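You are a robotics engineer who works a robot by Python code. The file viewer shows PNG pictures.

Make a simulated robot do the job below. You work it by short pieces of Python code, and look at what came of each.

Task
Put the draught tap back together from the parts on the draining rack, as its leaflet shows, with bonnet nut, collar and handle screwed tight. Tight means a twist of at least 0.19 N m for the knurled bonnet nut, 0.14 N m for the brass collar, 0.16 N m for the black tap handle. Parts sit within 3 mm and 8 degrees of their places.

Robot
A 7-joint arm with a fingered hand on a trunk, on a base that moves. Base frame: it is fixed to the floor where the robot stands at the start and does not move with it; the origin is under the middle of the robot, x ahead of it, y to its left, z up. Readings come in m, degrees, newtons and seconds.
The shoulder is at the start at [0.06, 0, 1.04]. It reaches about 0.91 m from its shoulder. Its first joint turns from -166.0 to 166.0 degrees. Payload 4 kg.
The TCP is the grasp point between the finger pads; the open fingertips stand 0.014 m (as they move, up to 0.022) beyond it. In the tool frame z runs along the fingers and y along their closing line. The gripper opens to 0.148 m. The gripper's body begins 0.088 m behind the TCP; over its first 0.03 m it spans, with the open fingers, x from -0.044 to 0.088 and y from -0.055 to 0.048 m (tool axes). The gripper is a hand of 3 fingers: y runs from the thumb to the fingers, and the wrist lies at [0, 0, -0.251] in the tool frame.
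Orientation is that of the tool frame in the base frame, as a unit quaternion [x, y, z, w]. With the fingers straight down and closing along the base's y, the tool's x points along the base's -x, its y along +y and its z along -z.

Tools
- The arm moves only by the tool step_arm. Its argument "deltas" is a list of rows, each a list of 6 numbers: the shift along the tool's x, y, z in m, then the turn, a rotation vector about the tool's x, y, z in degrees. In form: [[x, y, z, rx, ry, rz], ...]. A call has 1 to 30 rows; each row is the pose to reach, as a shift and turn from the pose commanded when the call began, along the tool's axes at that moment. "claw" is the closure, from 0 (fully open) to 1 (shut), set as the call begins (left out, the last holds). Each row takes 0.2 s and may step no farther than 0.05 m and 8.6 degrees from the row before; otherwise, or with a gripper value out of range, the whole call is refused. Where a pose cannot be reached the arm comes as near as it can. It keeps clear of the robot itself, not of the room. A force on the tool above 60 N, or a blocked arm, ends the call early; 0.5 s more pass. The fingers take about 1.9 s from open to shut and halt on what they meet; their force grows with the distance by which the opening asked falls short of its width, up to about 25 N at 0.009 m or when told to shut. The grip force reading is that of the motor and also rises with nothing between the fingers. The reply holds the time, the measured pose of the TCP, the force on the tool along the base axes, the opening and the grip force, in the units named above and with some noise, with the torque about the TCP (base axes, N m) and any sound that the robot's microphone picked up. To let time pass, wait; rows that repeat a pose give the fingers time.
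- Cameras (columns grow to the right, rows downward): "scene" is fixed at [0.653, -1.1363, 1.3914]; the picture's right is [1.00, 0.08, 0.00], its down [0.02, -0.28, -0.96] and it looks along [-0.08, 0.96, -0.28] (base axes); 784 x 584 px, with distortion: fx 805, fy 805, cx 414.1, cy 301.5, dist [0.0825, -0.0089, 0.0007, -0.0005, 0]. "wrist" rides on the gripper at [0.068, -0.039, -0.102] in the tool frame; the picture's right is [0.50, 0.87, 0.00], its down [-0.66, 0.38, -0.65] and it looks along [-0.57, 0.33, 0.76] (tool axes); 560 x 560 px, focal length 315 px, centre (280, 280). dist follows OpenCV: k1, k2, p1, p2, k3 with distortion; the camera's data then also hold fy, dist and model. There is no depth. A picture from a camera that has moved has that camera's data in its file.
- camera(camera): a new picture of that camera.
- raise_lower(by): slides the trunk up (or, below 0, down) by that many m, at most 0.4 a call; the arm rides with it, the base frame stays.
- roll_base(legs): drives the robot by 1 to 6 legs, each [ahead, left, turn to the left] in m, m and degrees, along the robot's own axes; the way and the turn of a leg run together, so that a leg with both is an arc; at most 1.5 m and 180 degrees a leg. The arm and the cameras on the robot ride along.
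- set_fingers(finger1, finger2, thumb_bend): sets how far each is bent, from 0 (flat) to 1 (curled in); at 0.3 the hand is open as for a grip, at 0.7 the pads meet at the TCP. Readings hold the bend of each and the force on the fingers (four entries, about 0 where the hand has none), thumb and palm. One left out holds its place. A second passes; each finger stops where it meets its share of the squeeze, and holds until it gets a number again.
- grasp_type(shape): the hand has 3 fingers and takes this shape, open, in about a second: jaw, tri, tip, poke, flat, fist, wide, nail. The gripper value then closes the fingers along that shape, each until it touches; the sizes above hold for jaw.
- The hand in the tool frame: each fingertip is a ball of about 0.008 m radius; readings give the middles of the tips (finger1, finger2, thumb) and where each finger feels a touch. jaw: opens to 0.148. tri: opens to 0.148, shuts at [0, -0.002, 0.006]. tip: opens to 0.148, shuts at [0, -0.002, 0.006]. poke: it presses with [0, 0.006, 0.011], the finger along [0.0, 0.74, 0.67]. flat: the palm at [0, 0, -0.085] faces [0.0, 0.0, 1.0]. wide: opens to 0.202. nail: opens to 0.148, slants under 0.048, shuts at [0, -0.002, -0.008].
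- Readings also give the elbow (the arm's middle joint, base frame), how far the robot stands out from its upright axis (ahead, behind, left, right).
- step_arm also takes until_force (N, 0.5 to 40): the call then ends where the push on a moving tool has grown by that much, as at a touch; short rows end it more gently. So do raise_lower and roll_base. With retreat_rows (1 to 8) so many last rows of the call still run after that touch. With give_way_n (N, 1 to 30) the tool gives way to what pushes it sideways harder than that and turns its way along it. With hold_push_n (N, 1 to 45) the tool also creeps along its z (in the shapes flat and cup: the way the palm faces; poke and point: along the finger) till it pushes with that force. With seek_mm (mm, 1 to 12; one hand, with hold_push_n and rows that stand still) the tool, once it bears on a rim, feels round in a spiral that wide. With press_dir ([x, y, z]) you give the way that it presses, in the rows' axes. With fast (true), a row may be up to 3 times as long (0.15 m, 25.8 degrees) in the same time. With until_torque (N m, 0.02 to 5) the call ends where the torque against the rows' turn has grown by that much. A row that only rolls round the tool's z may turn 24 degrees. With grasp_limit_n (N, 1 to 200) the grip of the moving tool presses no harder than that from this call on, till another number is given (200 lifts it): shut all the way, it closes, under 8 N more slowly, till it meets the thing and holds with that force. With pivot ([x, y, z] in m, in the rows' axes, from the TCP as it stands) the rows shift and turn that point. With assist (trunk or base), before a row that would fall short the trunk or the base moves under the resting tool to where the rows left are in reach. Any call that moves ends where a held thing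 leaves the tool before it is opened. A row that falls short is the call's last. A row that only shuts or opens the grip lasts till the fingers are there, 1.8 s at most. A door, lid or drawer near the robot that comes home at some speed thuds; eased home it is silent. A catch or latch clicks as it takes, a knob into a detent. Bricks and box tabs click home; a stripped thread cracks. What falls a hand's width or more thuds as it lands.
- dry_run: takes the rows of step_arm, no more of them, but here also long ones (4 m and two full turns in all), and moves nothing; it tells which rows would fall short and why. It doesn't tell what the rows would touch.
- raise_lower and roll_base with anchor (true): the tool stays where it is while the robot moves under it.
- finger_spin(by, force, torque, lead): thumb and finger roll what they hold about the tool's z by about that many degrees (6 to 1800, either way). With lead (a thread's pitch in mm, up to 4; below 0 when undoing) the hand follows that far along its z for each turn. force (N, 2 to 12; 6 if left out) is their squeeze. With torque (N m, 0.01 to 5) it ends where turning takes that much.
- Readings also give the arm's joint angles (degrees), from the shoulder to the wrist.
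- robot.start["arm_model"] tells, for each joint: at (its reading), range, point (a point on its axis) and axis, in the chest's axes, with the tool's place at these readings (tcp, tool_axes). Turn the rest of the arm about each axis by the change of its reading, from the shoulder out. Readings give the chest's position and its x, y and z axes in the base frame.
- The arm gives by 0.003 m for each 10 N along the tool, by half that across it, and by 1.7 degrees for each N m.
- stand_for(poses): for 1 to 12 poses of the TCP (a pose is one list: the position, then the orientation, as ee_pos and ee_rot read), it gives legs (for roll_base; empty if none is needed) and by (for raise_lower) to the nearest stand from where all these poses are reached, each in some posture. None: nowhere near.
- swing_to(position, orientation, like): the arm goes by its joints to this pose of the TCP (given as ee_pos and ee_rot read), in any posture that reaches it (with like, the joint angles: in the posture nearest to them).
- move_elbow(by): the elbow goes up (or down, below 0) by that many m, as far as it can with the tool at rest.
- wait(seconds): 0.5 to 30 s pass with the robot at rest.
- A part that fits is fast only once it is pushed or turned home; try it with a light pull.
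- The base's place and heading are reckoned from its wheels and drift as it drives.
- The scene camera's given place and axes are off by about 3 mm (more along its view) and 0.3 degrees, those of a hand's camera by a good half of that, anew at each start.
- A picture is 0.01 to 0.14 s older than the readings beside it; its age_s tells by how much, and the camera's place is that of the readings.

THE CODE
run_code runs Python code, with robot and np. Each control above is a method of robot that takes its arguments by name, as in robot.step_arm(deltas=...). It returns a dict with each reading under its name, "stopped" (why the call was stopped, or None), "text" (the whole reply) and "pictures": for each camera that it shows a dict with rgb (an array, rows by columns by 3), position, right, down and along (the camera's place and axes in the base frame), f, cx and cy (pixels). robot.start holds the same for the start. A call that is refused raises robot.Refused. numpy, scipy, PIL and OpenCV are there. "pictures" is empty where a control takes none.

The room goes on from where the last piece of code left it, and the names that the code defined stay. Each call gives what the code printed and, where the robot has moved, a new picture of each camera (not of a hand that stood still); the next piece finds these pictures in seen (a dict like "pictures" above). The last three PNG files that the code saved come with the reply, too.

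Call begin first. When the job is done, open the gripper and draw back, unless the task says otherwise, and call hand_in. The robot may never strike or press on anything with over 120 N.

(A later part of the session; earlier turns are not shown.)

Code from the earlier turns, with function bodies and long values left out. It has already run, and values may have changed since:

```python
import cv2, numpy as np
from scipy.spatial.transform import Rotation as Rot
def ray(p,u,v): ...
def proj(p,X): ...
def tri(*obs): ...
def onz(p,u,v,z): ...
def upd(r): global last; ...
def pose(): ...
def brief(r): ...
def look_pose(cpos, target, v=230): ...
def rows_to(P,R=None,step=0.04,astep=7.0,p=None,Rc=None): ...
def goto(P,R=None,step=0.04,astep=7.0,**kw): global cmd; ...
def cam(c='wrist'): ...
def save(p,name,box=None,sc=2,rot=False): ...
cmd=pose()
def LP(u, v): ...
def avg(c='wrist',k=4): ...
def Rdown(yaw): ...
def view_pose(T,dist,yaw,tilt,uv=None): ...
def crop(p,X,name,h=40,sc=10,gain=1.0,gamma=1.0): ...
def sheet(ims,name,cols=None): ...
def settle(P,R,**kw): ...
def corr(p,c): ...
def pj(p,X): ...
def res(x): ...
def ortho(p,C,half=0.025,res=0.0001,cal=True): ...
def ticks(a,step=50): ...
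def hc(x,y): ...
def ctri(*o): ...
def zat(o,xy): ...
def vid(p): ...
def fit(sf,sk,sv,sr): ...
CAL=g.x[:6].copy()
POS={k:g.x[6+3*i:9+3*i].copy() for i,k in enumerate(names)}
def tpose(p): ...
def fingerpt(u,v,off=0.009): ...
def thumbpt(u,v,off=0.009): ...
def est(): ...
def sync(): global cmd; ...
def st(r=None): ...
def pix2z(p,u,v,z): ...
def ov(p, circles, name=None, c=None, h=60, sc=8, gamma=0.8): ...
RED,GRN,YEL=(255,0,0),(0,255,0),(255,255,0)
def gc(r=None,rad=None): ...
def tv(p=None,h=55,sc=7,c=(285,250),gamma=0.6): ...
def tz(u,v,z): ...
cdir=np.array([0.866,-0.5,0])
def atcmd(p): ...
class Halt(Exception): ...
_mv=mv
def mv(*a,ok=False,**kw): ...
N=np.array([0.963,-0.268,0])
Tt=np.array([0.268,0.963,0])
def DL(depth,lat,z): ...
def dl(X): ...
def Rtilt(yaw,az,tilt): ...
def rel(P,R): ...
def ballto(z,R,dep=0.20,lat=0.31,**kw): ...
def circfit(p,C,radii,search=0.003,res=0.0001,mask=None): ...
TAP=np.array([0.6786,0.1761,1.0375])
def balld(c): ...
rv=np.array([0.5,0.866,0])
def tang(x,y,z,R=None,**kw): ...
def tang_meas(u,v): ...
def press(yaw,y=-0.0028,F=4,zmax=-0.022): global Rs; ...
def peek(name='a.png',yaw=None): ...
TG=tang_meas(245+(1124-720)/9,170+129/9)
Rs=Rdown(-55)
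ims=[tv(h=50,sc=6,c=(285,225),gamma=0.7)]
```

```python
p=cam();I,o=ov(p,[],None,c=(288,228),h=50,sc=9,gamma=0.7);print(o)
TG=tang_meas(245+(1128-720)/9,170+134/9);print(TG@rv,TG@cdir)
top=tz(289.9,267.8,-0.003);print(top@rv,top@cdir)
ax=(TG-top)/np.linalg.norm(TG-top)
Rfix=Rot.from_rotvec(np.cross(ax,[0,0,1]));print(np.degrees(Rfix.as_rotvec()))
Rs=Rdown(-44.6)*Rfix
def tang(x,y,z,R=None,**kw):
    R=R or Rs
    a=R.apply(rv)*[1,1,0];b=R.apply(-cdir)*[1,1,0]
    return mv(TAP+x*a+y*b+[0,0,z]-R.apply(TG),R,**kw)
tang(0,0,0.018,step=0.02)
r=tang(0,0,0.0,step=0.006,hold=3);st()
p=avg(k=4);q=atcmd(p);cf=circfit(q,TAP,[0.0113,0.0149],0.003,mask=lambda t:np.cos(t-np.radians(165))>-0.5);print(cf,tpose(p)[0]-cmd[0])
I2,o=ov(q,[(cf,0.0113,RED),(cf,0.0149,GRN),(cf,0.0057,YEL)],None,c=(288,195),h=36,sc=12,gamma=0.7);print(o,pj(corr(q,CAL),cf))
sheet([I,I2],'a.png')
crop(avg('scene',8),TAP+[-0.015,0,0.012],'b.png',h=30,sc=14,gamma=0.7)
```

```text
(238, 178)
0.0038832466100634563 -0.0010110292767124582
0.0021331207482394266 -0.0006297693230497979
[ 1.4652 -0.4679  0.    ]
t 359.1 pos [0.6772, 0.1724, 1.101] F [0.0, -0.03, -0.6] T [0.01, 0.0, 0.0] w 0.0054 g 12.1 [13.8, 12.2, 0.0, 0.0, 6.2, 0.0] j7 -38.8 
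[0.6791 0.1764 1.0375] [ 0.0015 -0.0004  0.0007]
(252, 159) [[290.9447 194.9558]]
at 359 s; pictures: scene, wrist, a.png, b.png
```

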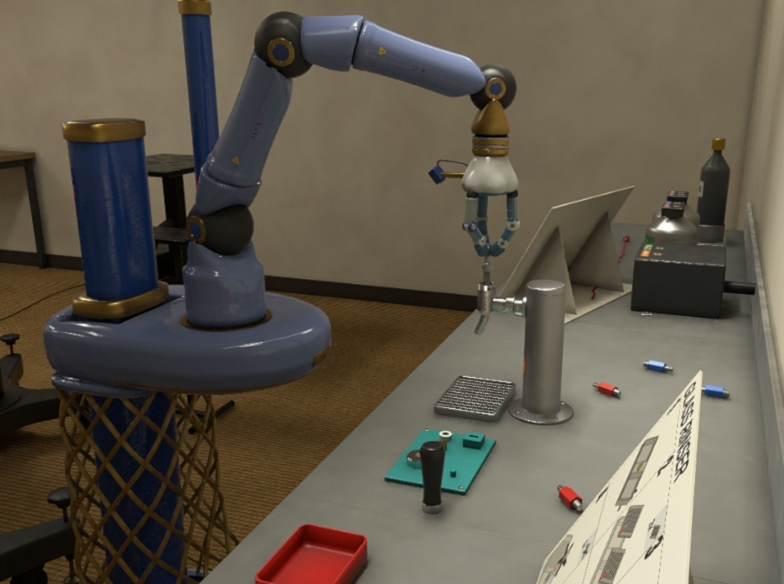

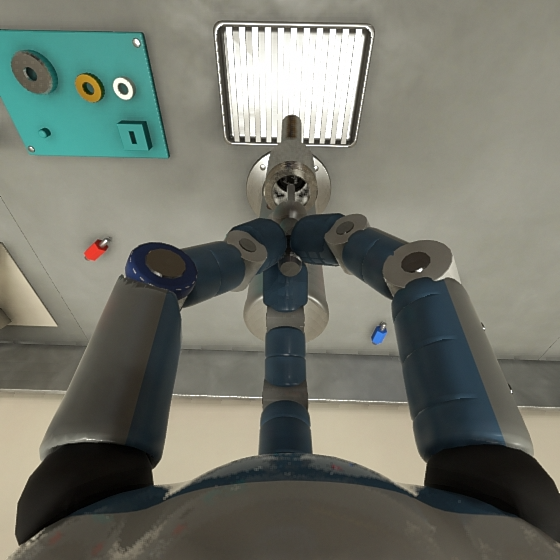

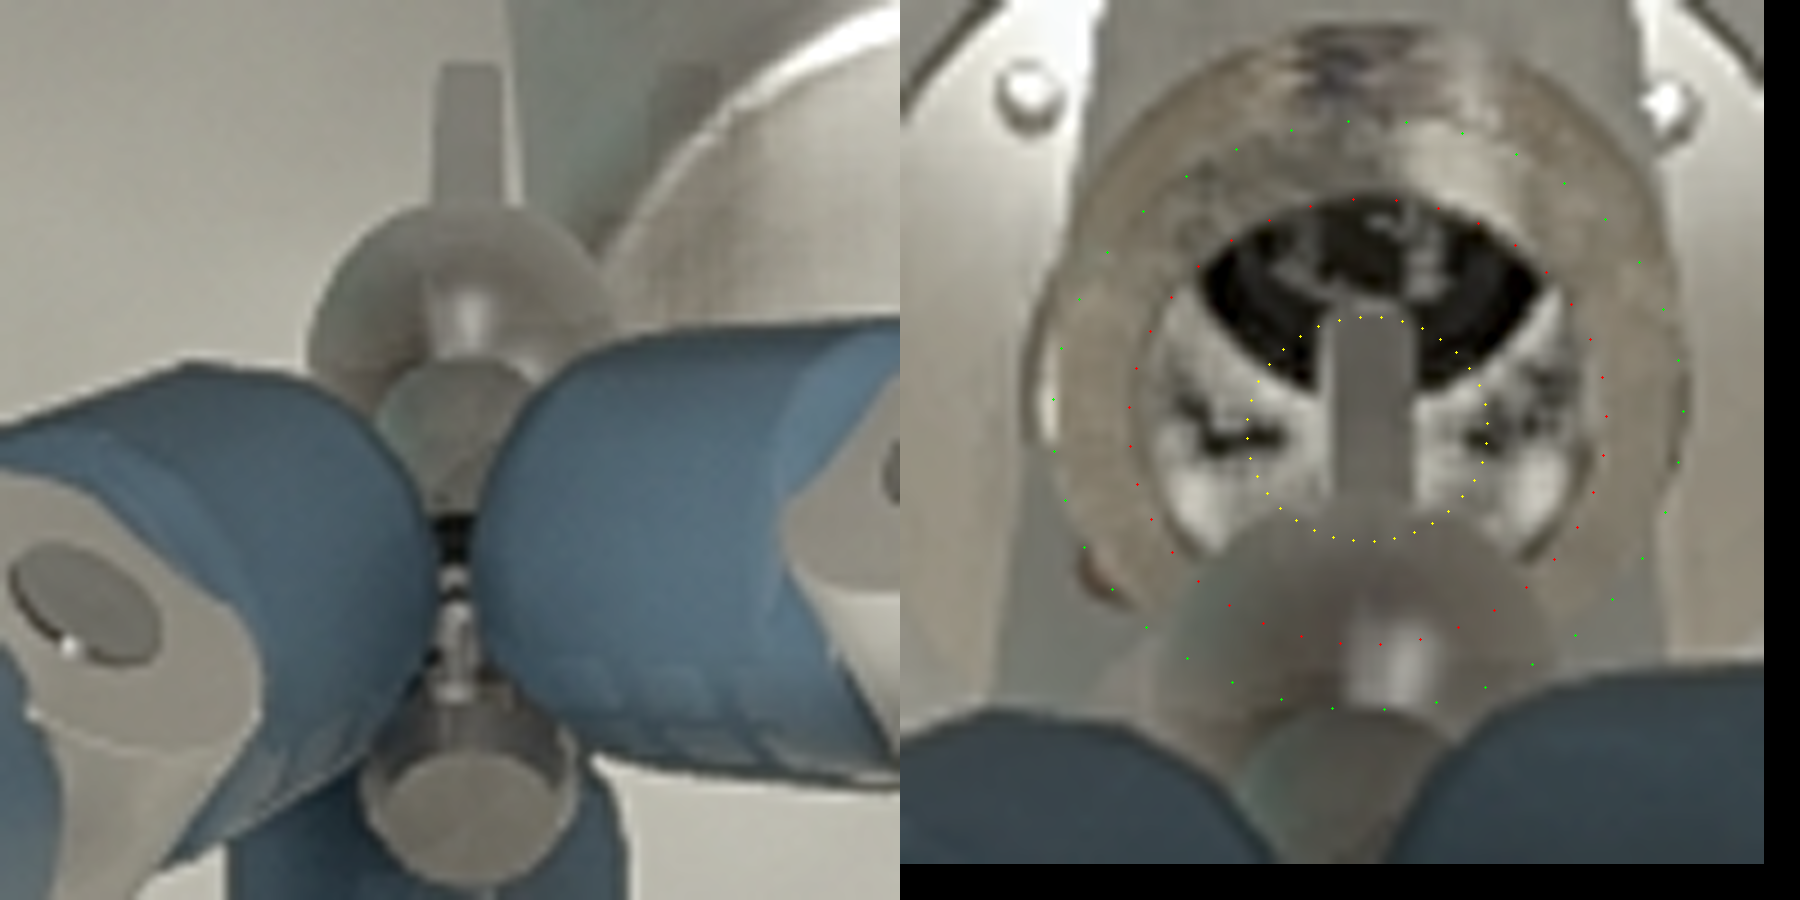

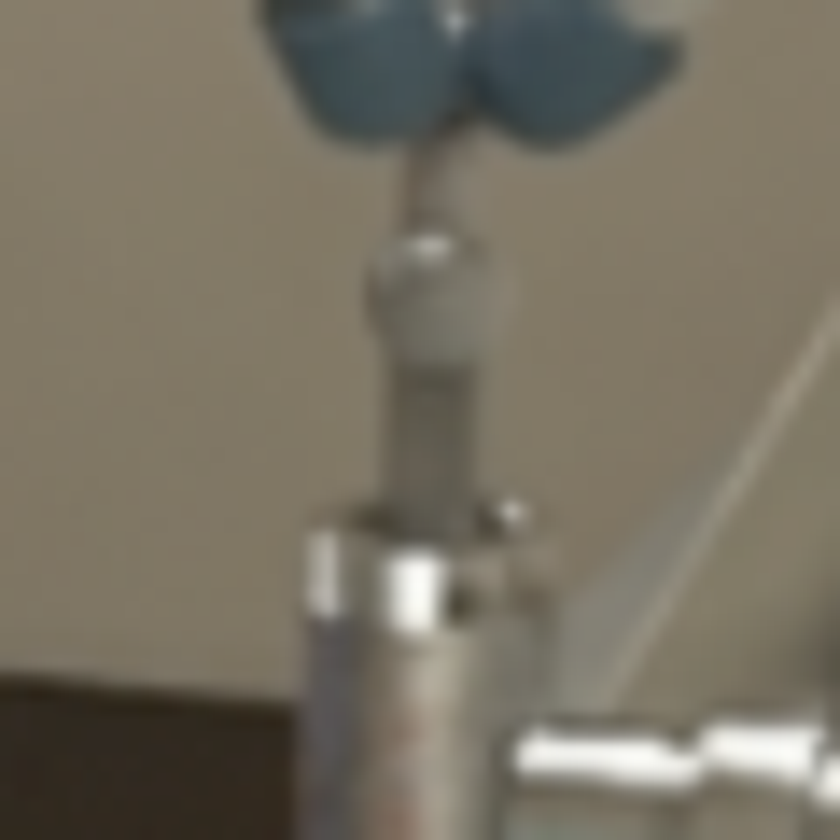

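```python
X0,Y0=-0.0002,0.0002
r=tang(X0,Y0,-0.018,step=0.004,hold=1)
r=tang(X0,Y0,-0.046,step=0.001,until_force=3,ok=True,hold=1);st()
print('tang',(cmd[0]+cmd[1].apply(TG)-TAP))
sheet([tv(h=50,sc=7,c=(285,235),gamma=0.7),crop(avg('scene',4),TAP+[-0.015,0,0.012],None,h=25,sc=14,gamma=0.7)[0]],'a.png')
```

```text
STOP stopped in row 28: the force on the tool changed by as much as was asked; the commanded pose now lies on the row's line, as far along as the tool got
t 366.9 pos [0.6779, 0.1727, 1.0594] F [-0.3, 0.7, 0.7] T [-0.01, -0.01, 0.02] w 0.0055 g 12.2 [13.5, 12.1, 0.1, 0.1, 6.4, 0.0] j7 -37.4 
tang [ 0.0009 -0.0008 -0.0419]
at 367 s; pictures: scene, wrist, a.png
```

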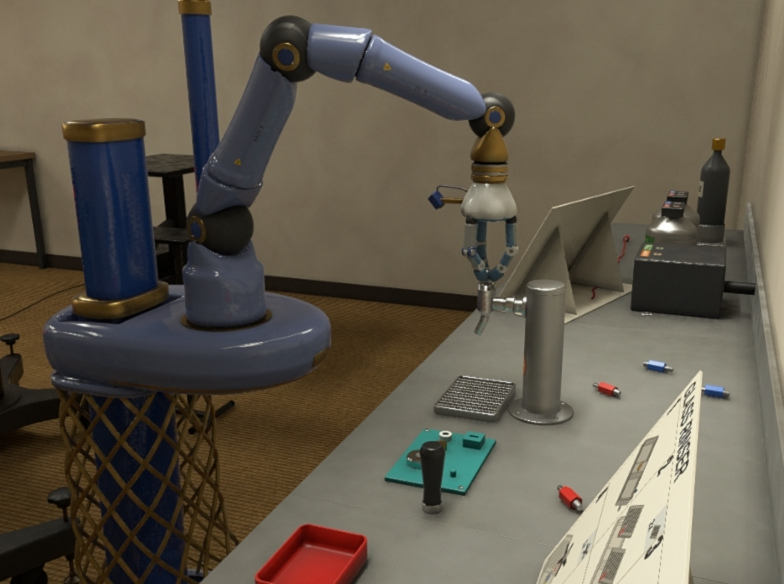

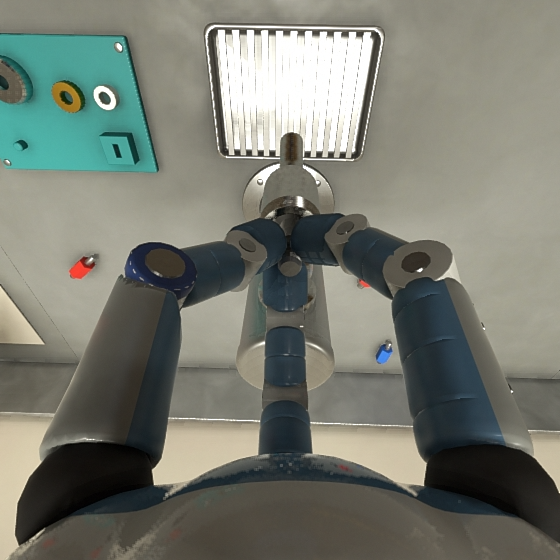

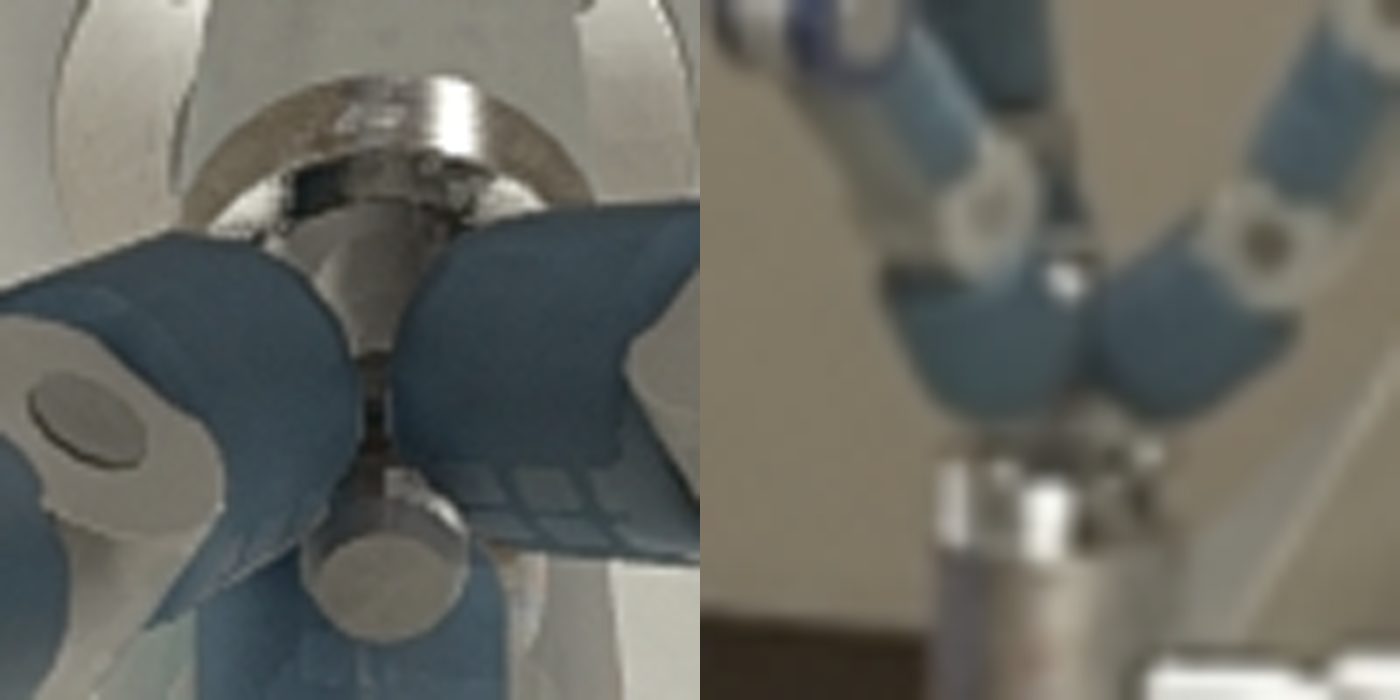

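```python
def mv(P=None,R=None,d=None,ok=False,**kw):
    global cmd
    c0=cmd
    P1=np.array(P,float) if P is not None else c0[0]+np.array(d if d is not None else [0,0,0],float)
    R1=R if R is not None else c0[1]
    r=_mv(P1,R1,**kw)
    if r['stopped']:
        if ok and "on the row's line" in r['stopped'] and (c0[1].inv()*R1).magnitude()<1e-3 and np.linalg.norm(P1-c0[0])>1e-4:
            u=(P1-c0[0])/np.linalg.norm(P1-c0[0]);cmd=(c0[0]+u*((cmd[0]-c0[0])@u),R1)
        if not(ok and 'left the tool' not in r['stopped']): st(r);raise Halt(r['stopped'])
    return r
a=Rs.apply(rv)*[1,1,0];b=Rs.apply(-cdir)*[1,1,0]
Pk=TAP+X0*a+Y0*b-Rs.apply(TG);cmd=(np.r_[Pk[:2],cmd[0][2]],Rs)
r=mv(d=[0,0,-0.005],step=0.0005,until_force=6,ok=True);st();print('tang',(cmd[0]+cmd[1].apply(TG)-TAP))
r=mv(hold=3,grasp_limit_n=3,ok=True);st()
r=_mv(hold=4,claw=0.86);st()
r=mv(d=[0,0,0.035],step=0.008,claw=0.6)
SV=[]
for yaw in(-45,-135):
    r=mv(TAP+[0,0,0.06],Rdown(yaw),hold=3);SV.append(atcmd(avg(k=3)))
LT=TAP+[0,0,0.0248]
ims=[]
for q in SV:
    I,o=ov(q,[(TAP,0.0113,RED),(TAP,0.0149,GRN),(LT,0.0037,YEL)],None,c=(285,200),h=40,sc=9,gamma=0.7);ims.append(I);print(o)
sheet(ims,'a.png')
crop(avg('scene',6),TAP+[-0.015,0,0.012],'b.png',h=25,sc=14,gamma=0.7)
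```

```text
STOP stopped in row 8: the force on the tool changed by as much as was asked; the commanded pose now lies on the row's line, as far along as the tool got
t 369.0 pos [0.6781, 0.1726, 1.0591] F [-1.4, 0.7, 2.5] T [-0.01, -0.05, 0.0] w 0.0062 g 12.4 [14.0, 12.8, 0.1, 0.0, 6.4, 0.1] j7 -37.4 
tang [ 0.0001 -0.0002 -0.0422]
t 370.3 pos [0.6779, 0.1726, 1.0595] F [0.01, -0.14, 2.86] T [0.02, -0.01, 0.0] w 0.0054 g 3.2 [4.6, 3.8, 0.0, 0.1, 2.2, 0.0] j7 -37.4 
t 372.2 pos [0.677, 0.1731, 1.0584] F [-0.02, 0.02, 0.74] T [0.0, 0.03, 0.03] w 0.0211 g 0.1 [0.1, 0.0, 0.0, 0.1, 0.0, 0.0] j7 -37.4 
(245, 160)
(245, 160)
at 378 s; pictures: scene, wrist, a.png, b.png
```

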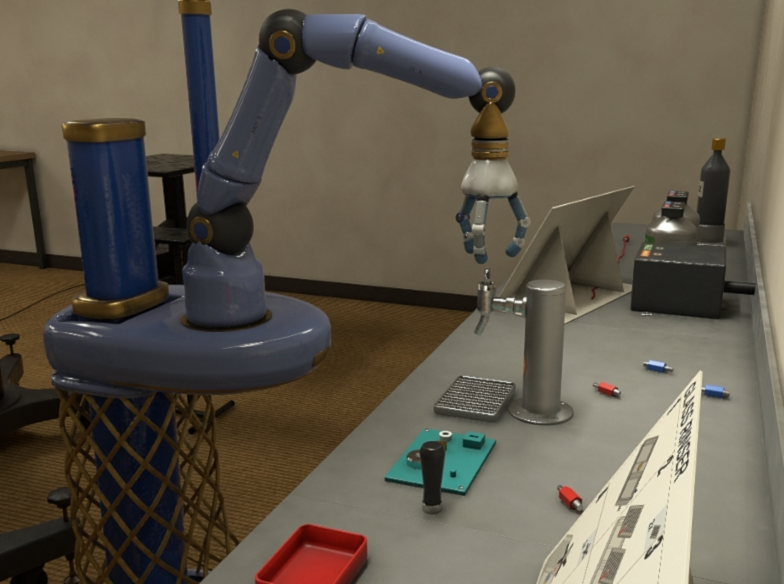

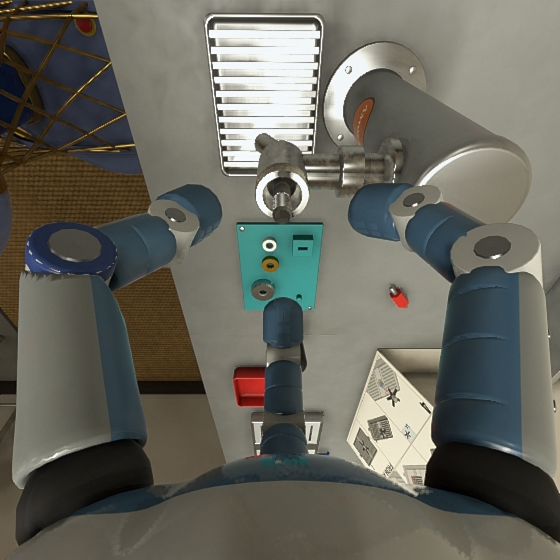

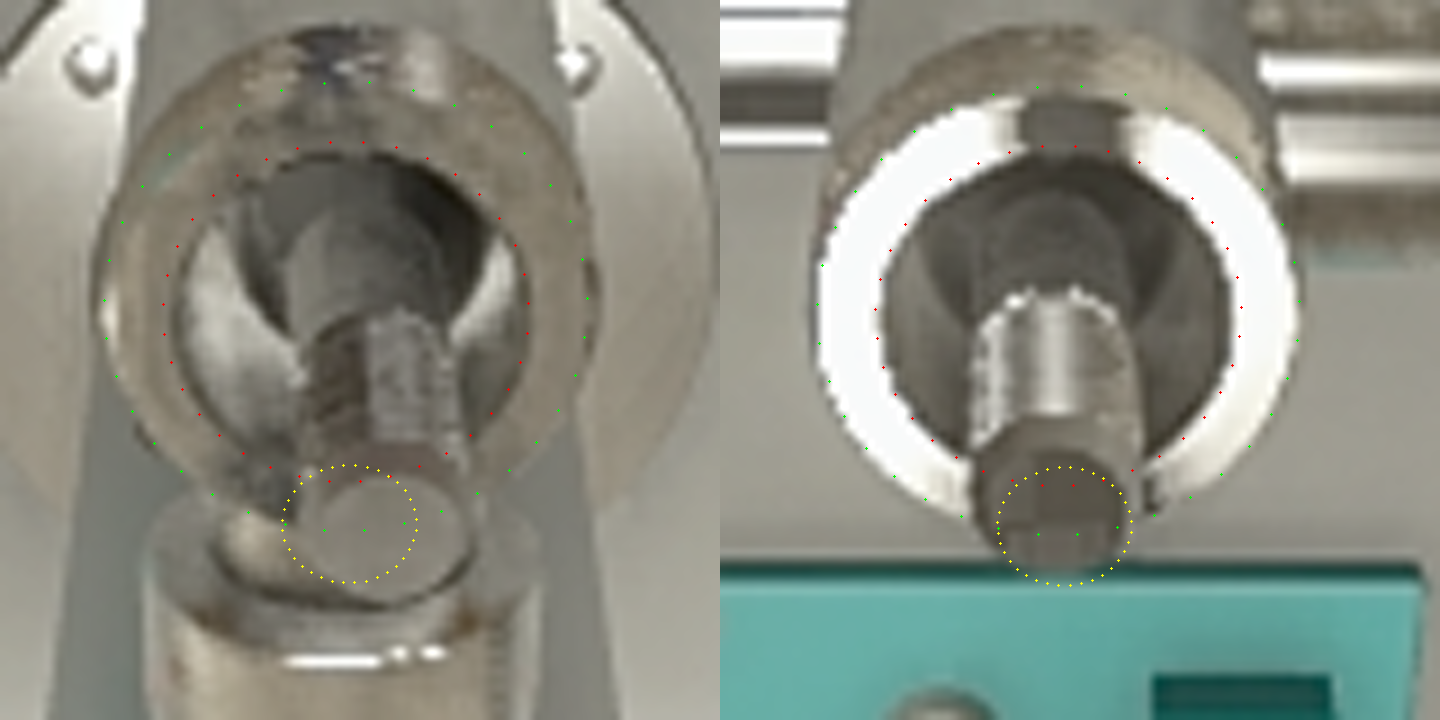

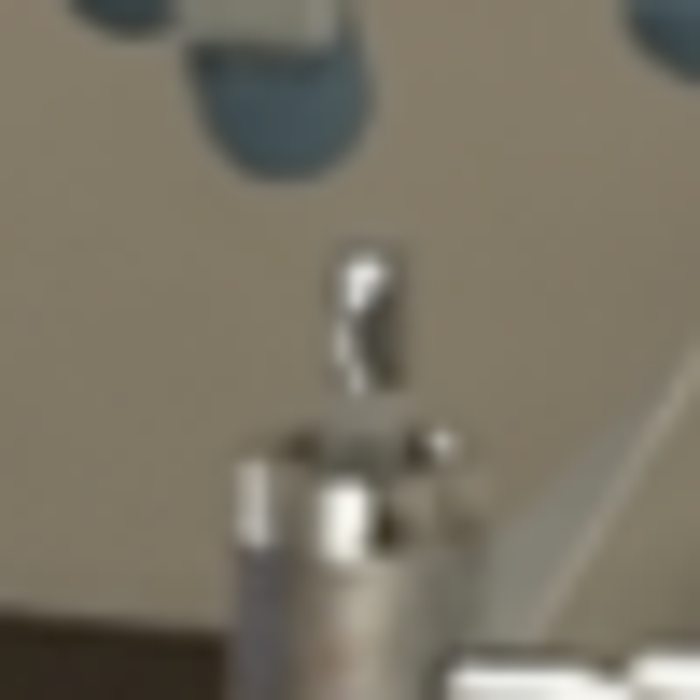

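```python
LT=TAP+0.0018*Tt-0.0002*N+[0,0,0.025]
Wp=POS['white']+[-0.0012,0.0012,0.0003]
r=mv([TAP[0],TAP[1],1.11])
r=mv([Wp[0],Wp[1],1.11],Rdown(-92),claw=0.81,grasp_limit_n=5)
r=mv([Wp[0],Wp[1],0.90],step=0.03,hold=3);st()
q1=atcmd(avg(k=2));Wp=circfit(q1,Wp,[0.0101,0.0055],0.004);print(Wp)
r=mv([Wp[0],Wp[1],0.862],step=0.01,hold=3);st()
q=atcmd(avg(k=2));W2=circfit(q,Wp,[0.0101,0.0055],0.003);print(W2)
sheet([ov(x,[(c,0.0101,RED),(c,0.0055,GRN),(c-[0,0,0.01],0.0101,YEL)],None,h=45,sc=8,gamma=0.8)[0] for x,c in((q1,Wp),(q,W2))],'a.png')
```

```text
t 382.5 pos [0.62, 0.0126, 0.8989] F [-0.23, -0.32, -0.55] T [0.0, -0.01, 0.01] w 0.0278 g 0.0 [0.0, 0.0, 0.0, 0.0, 0.0, 0.1] j7 -13.9 
[0.6185 0.0134 0.8377]
t 384.0 pos [0.6182, 0.0124, 0.8606] F [0.27, -0.26, 0.1] T [0.0, 0.0, 0.02] w 0.0278 g 0.1 [0.0, 0.0, 0.0, 0.0, 0.0, 0.0] j7 -12.7 
[0.6186 0.0131 0.8377]
at 384 s; pictures: scene, wrist, a.png
```

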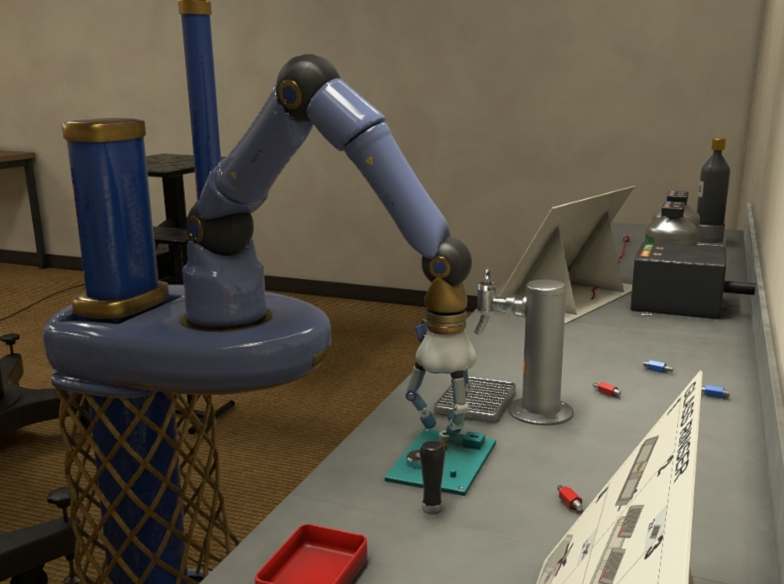

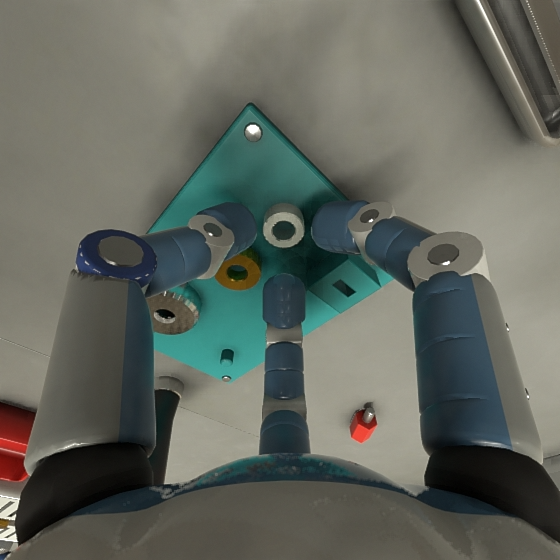

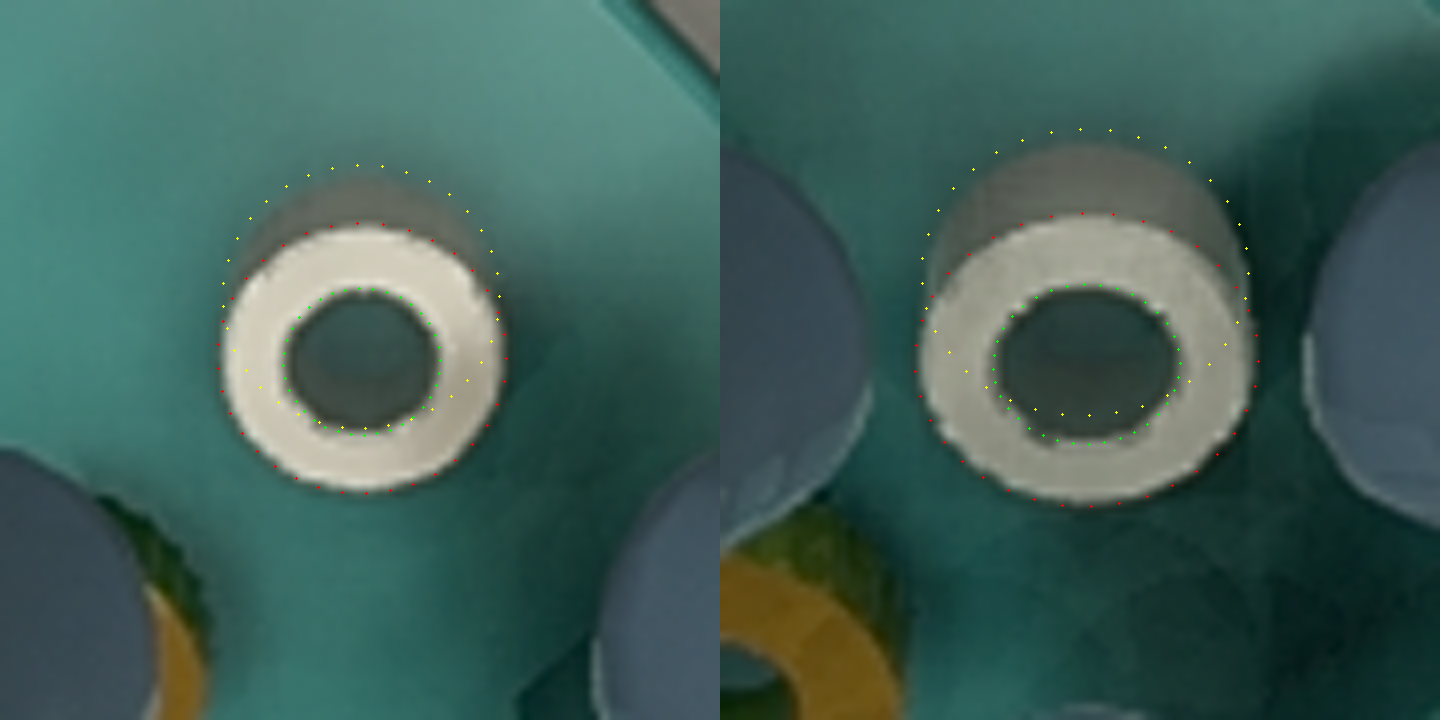

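```python
r=mv([W2[0],W2[1],0.847],step=0.005,hold=1)
r=mv(d=[0,0,-0.010],step=0.001,until_force=3,ok=True);st();print(cmd[0],r['fingertips'])
i0=tv(h=45,sc=6,c=(285,245),gamma=0.8)
def zsync():
    global cmd
    P,R,p=est();cmd=(np.r_[cmd[0][:2],P[2]],cmd[1])
r=mv(hold=5,claw=1.0,grasp_limit_n=5,hold_push_n=3);st();print(r['fingertips'],gc());zsync();print(cmd[0])
ZG=cmd[0][2]
i1=tv(h=45,sc=6,c=(285,245),gamma=0.8)
r=mv(d=[0,0,0.018],step=0.004,hold=3);st();print(r['fingertips'],gc())
i2=tv(h=45,sc=6,c=(285,245),gamma=0.8)
P0=cmd[0].copy();R0_=cmd[1]
for k in range(2):
    mv(P0+[-0.01,0.01,0.005],Rdown(-110),step=0.02)
    mv(P0+[0,0,0.0],Rdown(-75),step=0.02)
r=mv(P0,R0_,hold=3);st();print(gc())
sheet([i0,i1,i2,tv(h=45,sc=6,c=(285,245),gamma=0.8)],'a.png',2)
```

```text
STOP stopped in row 6: the force on the tool changed by as much as was asked; the commanded pose now lies on the row's line, as far along as the tool got
t 386.8 pos [0.6196, 0.0125, 0.8432] F [0.0, -0.2, 0.4] T [0.0, 0.01, 0.0] w 0.028 g 0.2 [0.6, 0.0, 0.0, 0.0, 0.2, 0.0] j7 -12.2 
[0.6186 0.0131 0.8434] [[0.0191, 0.0113, 0.0061], [-0.0183, 0.0106, 0.0064], [0.0002, -0.0219, 0.0059]]
t 388.5 pos [0.6195, 0.0127, 0.8427] F [-0.15, 0.11, 2.8] T [-0.01, 0.01, 0.01] w 0.0169 g 5.0 [4.7, 4.8, 0.1, 0.0, 5.9, 0.0] j7 -12.2 
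[[0.0139, 0.0084, 0.005], [-0.013, 0.0081, 0.006], [0.0005, -0.0155, 0.005]] (array([0.0005, 0.0002, 0.0053]), np.float64(0.015684135005579435))
[0.6186 0.0131 0.843 ]
t 390.2 pos [0.6191, 0.0129, 0.8581] F [-0.08, 0.15, 0.4] T [-0.01, 0.02, 0.0] w 0.0169 g 4.9 [4.1, 4.0, 0.0, 0.0, 4.2, 0.1] j7 -12.7 
[[0.0139, 0.0084, 0.005], [-0.013, 0.0081, 0.006], [0.0005, -0.0155, 0.005]] (array([0.0005, 0.0002, 0.0053]), np.float64(0.015684135005579435))
t 396.6 pos [0.6178, 0.0123, 0.8588] F [-0.08, 0.12, -0.13] T [0.0, 0.01, -0.02] w 0.017 g 5.2 [4.1, 3.6, 0.0, 0.1, 4.6, 0.0] j7 -13.9 
(array([0.0006, 0.0002, 0.0053]), np.float64(0.015675034388465722))
at 397 s; pictures: scene, wrist, a.png
```

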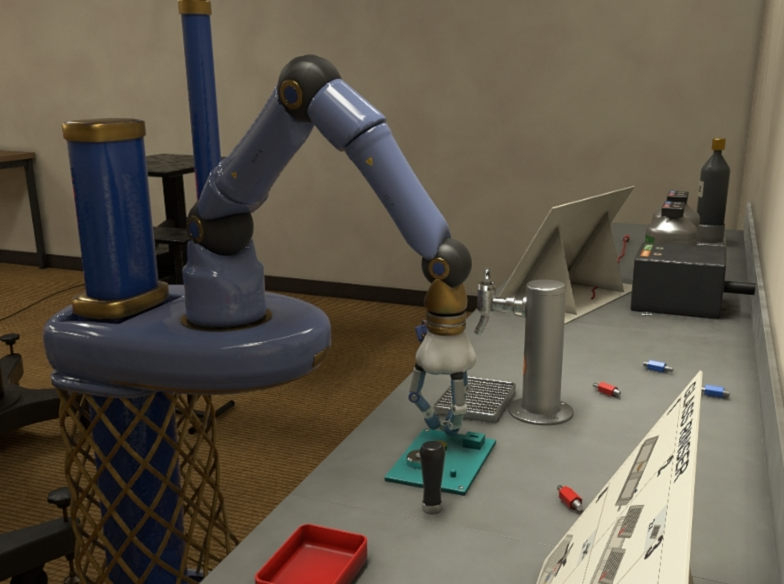

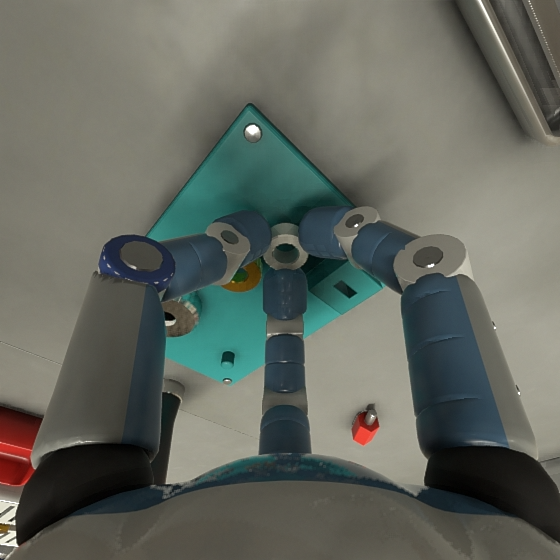

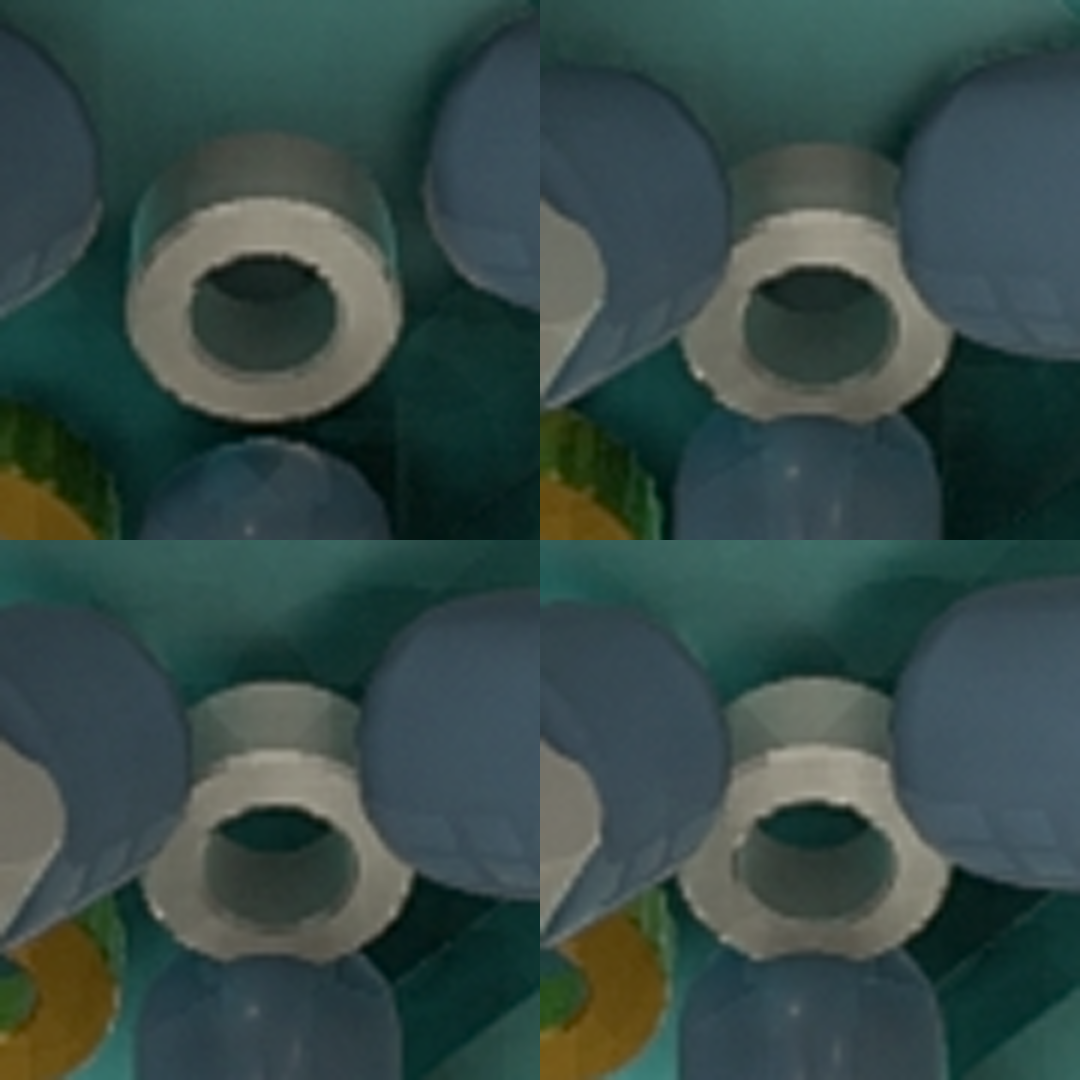

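```python
a=tz(285.5,222.8,0.0145)-0.0099*cdir;b=(tz(285.5,243.3,0.0055)+tz(285.5,263.5,0.0055))/2;c=tz(285.5,234.2,0.0055)-0.0099*cdir;print(a,b,c)
off=np.r_[(a[:2]+b[:2]+c[:2])/3,0.0145]
Rt=Rdown(-92)
r=mv([0.63,0.04,1.10],step=0.02)
r=mv(LT-Rt.apply(off)+[0,0,0.022],step=0.02,hold=3);st()
p=avg(k=3);q=atcmd(p);print(tpose(p)[0]-cmd[0],np.degrees((cmd[1].inv()*tpose(p)[1]).as_rotvec()))
RC=cmd[0]+Rt.apply(off)
print(ov(q,[(TAP,0.0113,RED),(TAP,0.0149,GRN),(LT,0.0037,RED),(RC,0.0099,YEL)],'a.png',c=(285,220),h=50,sc=10,gamma=0.7)[1])
crop(avg('scene',4),TAP+[-0.015,0,0.025],'b.png',h=25,sc=14,gamma=0.7)
```

```text
[0.0003 0.0004 0.0145] [0.0005 0.0002 0.0055] [0.0003 0.0002 0.0055]
t 401.9 pos [0.6784, 0.1778, 1.0966] F [-0.23, 0.01, -0.1] T [0.0, -0.02, -0.02] w 0.0163 g 4.9 [4.4, 4.0, 0.1, 0.0, 4.9, 0.0] j7 3.8 
[-0.0007  0.0006 -0.0003] [-0.105  -0.0046  0.1387]
(235, 170)
at 402 s; pictures: scene, wrist, a.png, b.png
```

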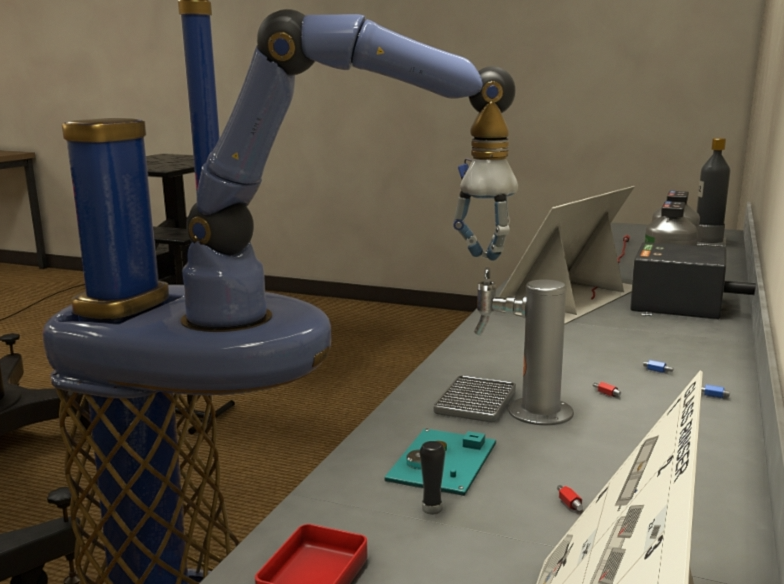

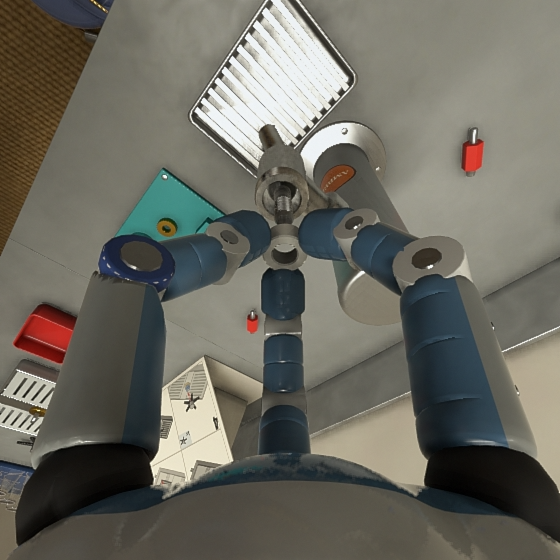

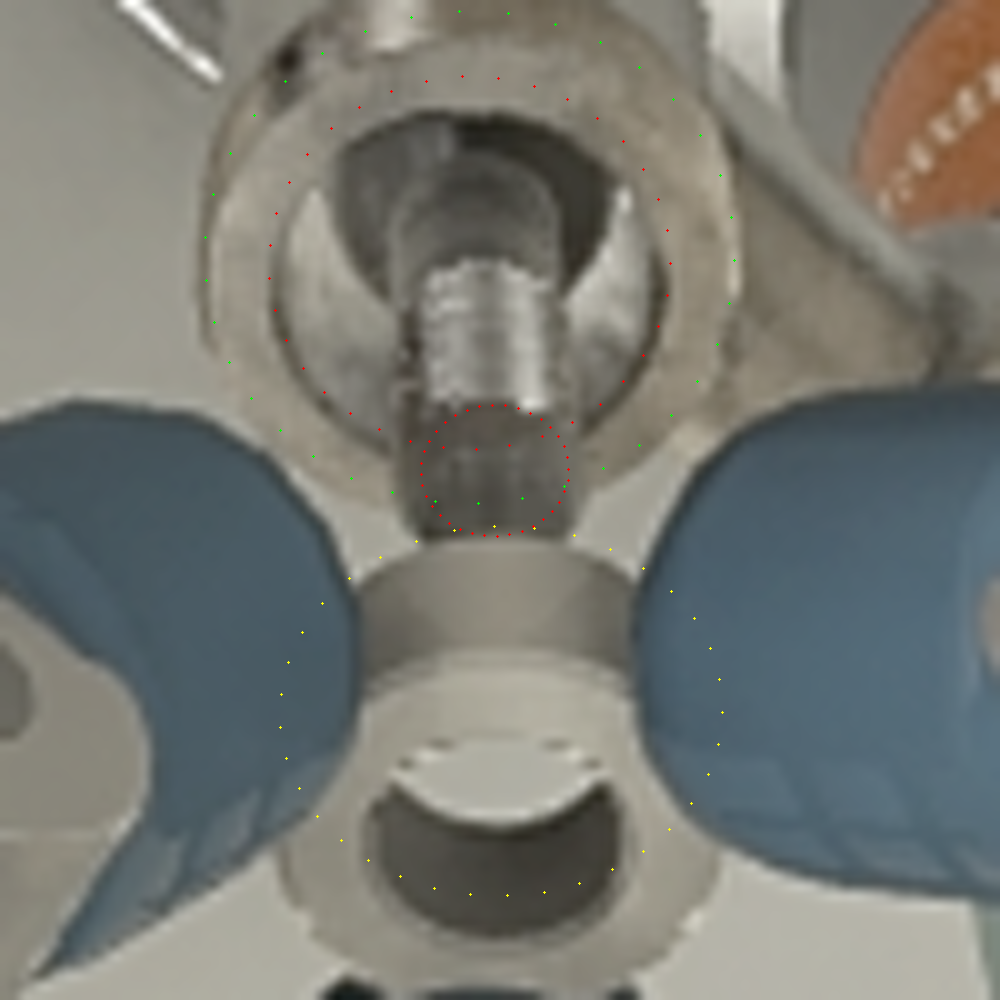

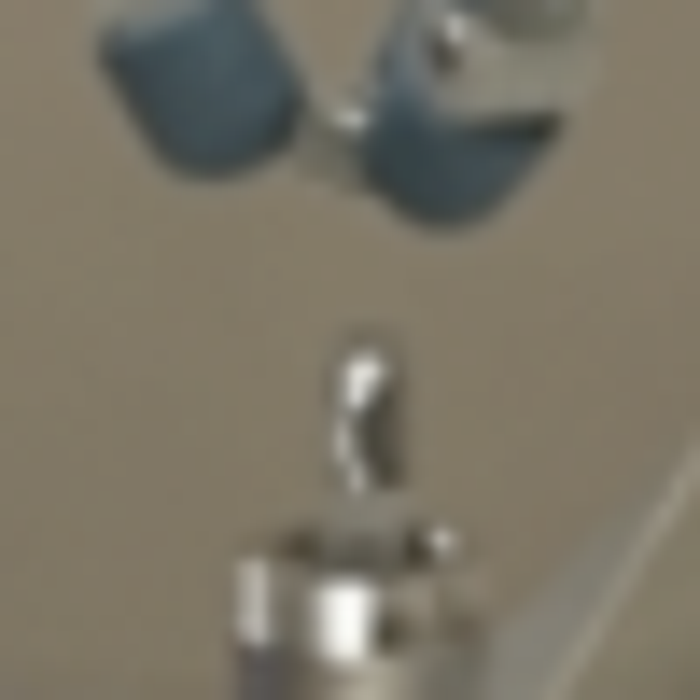

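```python
fw=Rt.apply(-cdir);cmd=(cmd[0]-0.0008*fw+[0,0,-0.0017],cmd[1])
r=mv(LT-Rt.apply(off)+[0,0,0.004],step=0.006,hold=1)
r=mv(d=[0,0,-0.013],step=0.001,until_force=2,hold=1);st()
i0=tv(h=45,sc=7,c=(285,240),gamma=0.7)
r=mv(TAP-Rt.apply(off)+[0,0,0.006],step=0.002,hold=1,until_force=2);st()
i1=tv(h=45,sc=7,c=(285,240),gamma=0.7)
sheet([i0,i1],'a.png')
```

```text
t 405.9 pos [0.6787, 0.1763, 1.0683] F [0.6, -0.3, 1.0] T [0.01, 0.02, -0.05] w 0.0171 g 4.7 [4.3, 3.8, 0.0, 0.0, 4.4, 0.0] j7 4.1 
t 407.8 pos [0.6784, 0.175, 1.0584] F [0.2, 0.2, 0.1] T [0.0, 0.02, -0.04] w 0.0171 g 5.4 [4.2, 3.8, 0.0, 0.1, 4.5, 0.1] j7 4.1
at 408 s; pictures: scene, wrist, a.png
```

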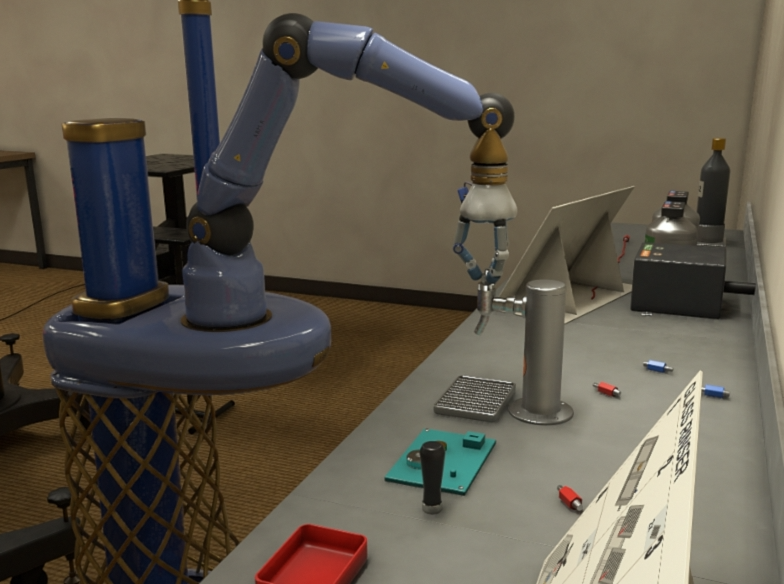

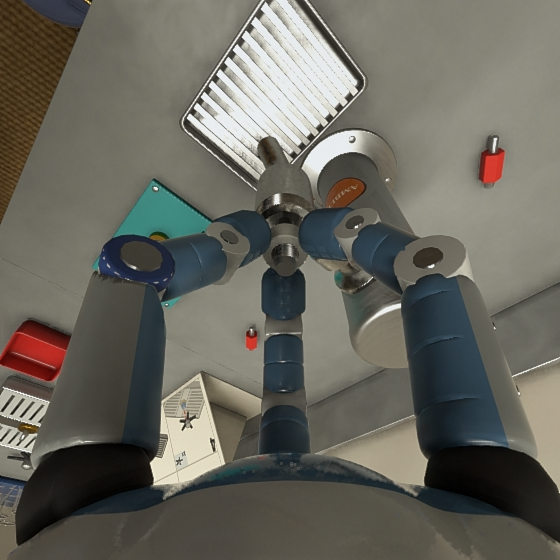

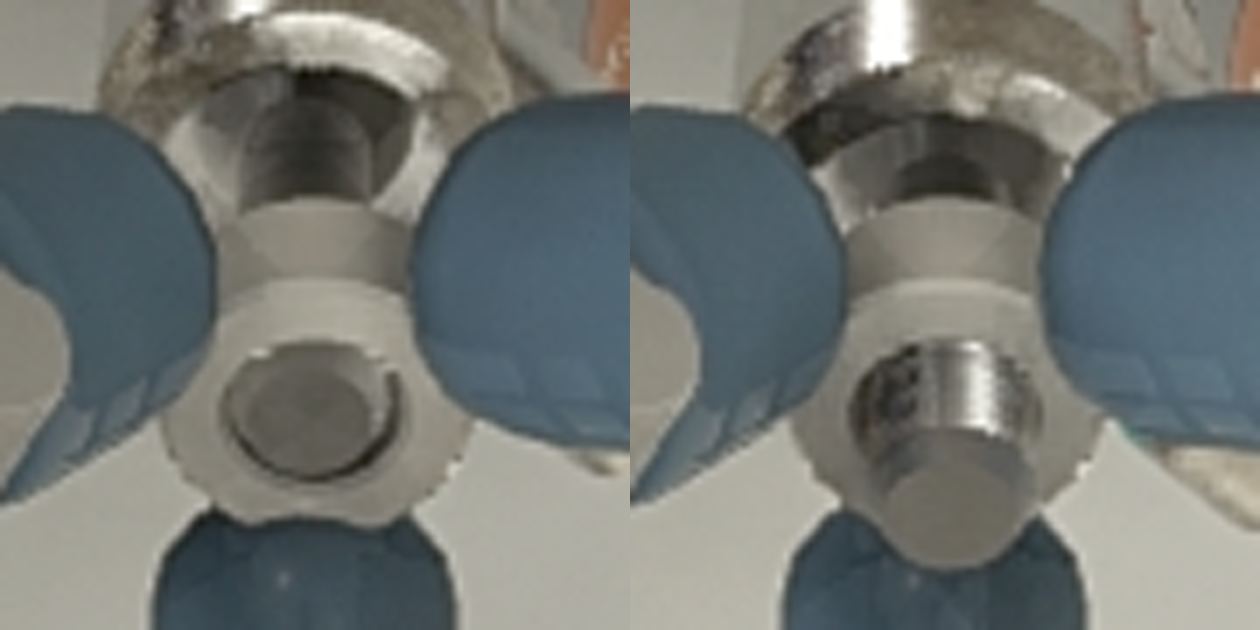

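```python
r=mv(d=[0,0,-0.011],step=0.0008,until_force=2,ok=True);st()
RC=cmd[0]+Rt.apply(off);print(RC-TAP)
p=avg(k=2)
ov(atcmd(p),[(RC+[0,0,0.0005],0.0113,RED),(RC+[0,0,0.0005],0.0149,GRN),(RC,0.0099,YEL)],'a.png',c=(285,235),h=45,sc=10,gamma=0.7)
```

```text
STOP stopped in row 9: the force on the tool changed by as much as was asked; the commanded pose now lies on the row's line, as far along as the tool got
t 410.2 pos [0.6787, 0.1747, 1.0523] F [-0.2, 0.3, 1.1] T [0.0, 0.03, 0.03] w 0.0164 g 5.2 [4.8, 3.3, 0.0, 0.0, 4.5, 0.0] j7 4.2 
[0.     0.     0.0006]
at 410 s; pictures: scene, wrist, a.png
```

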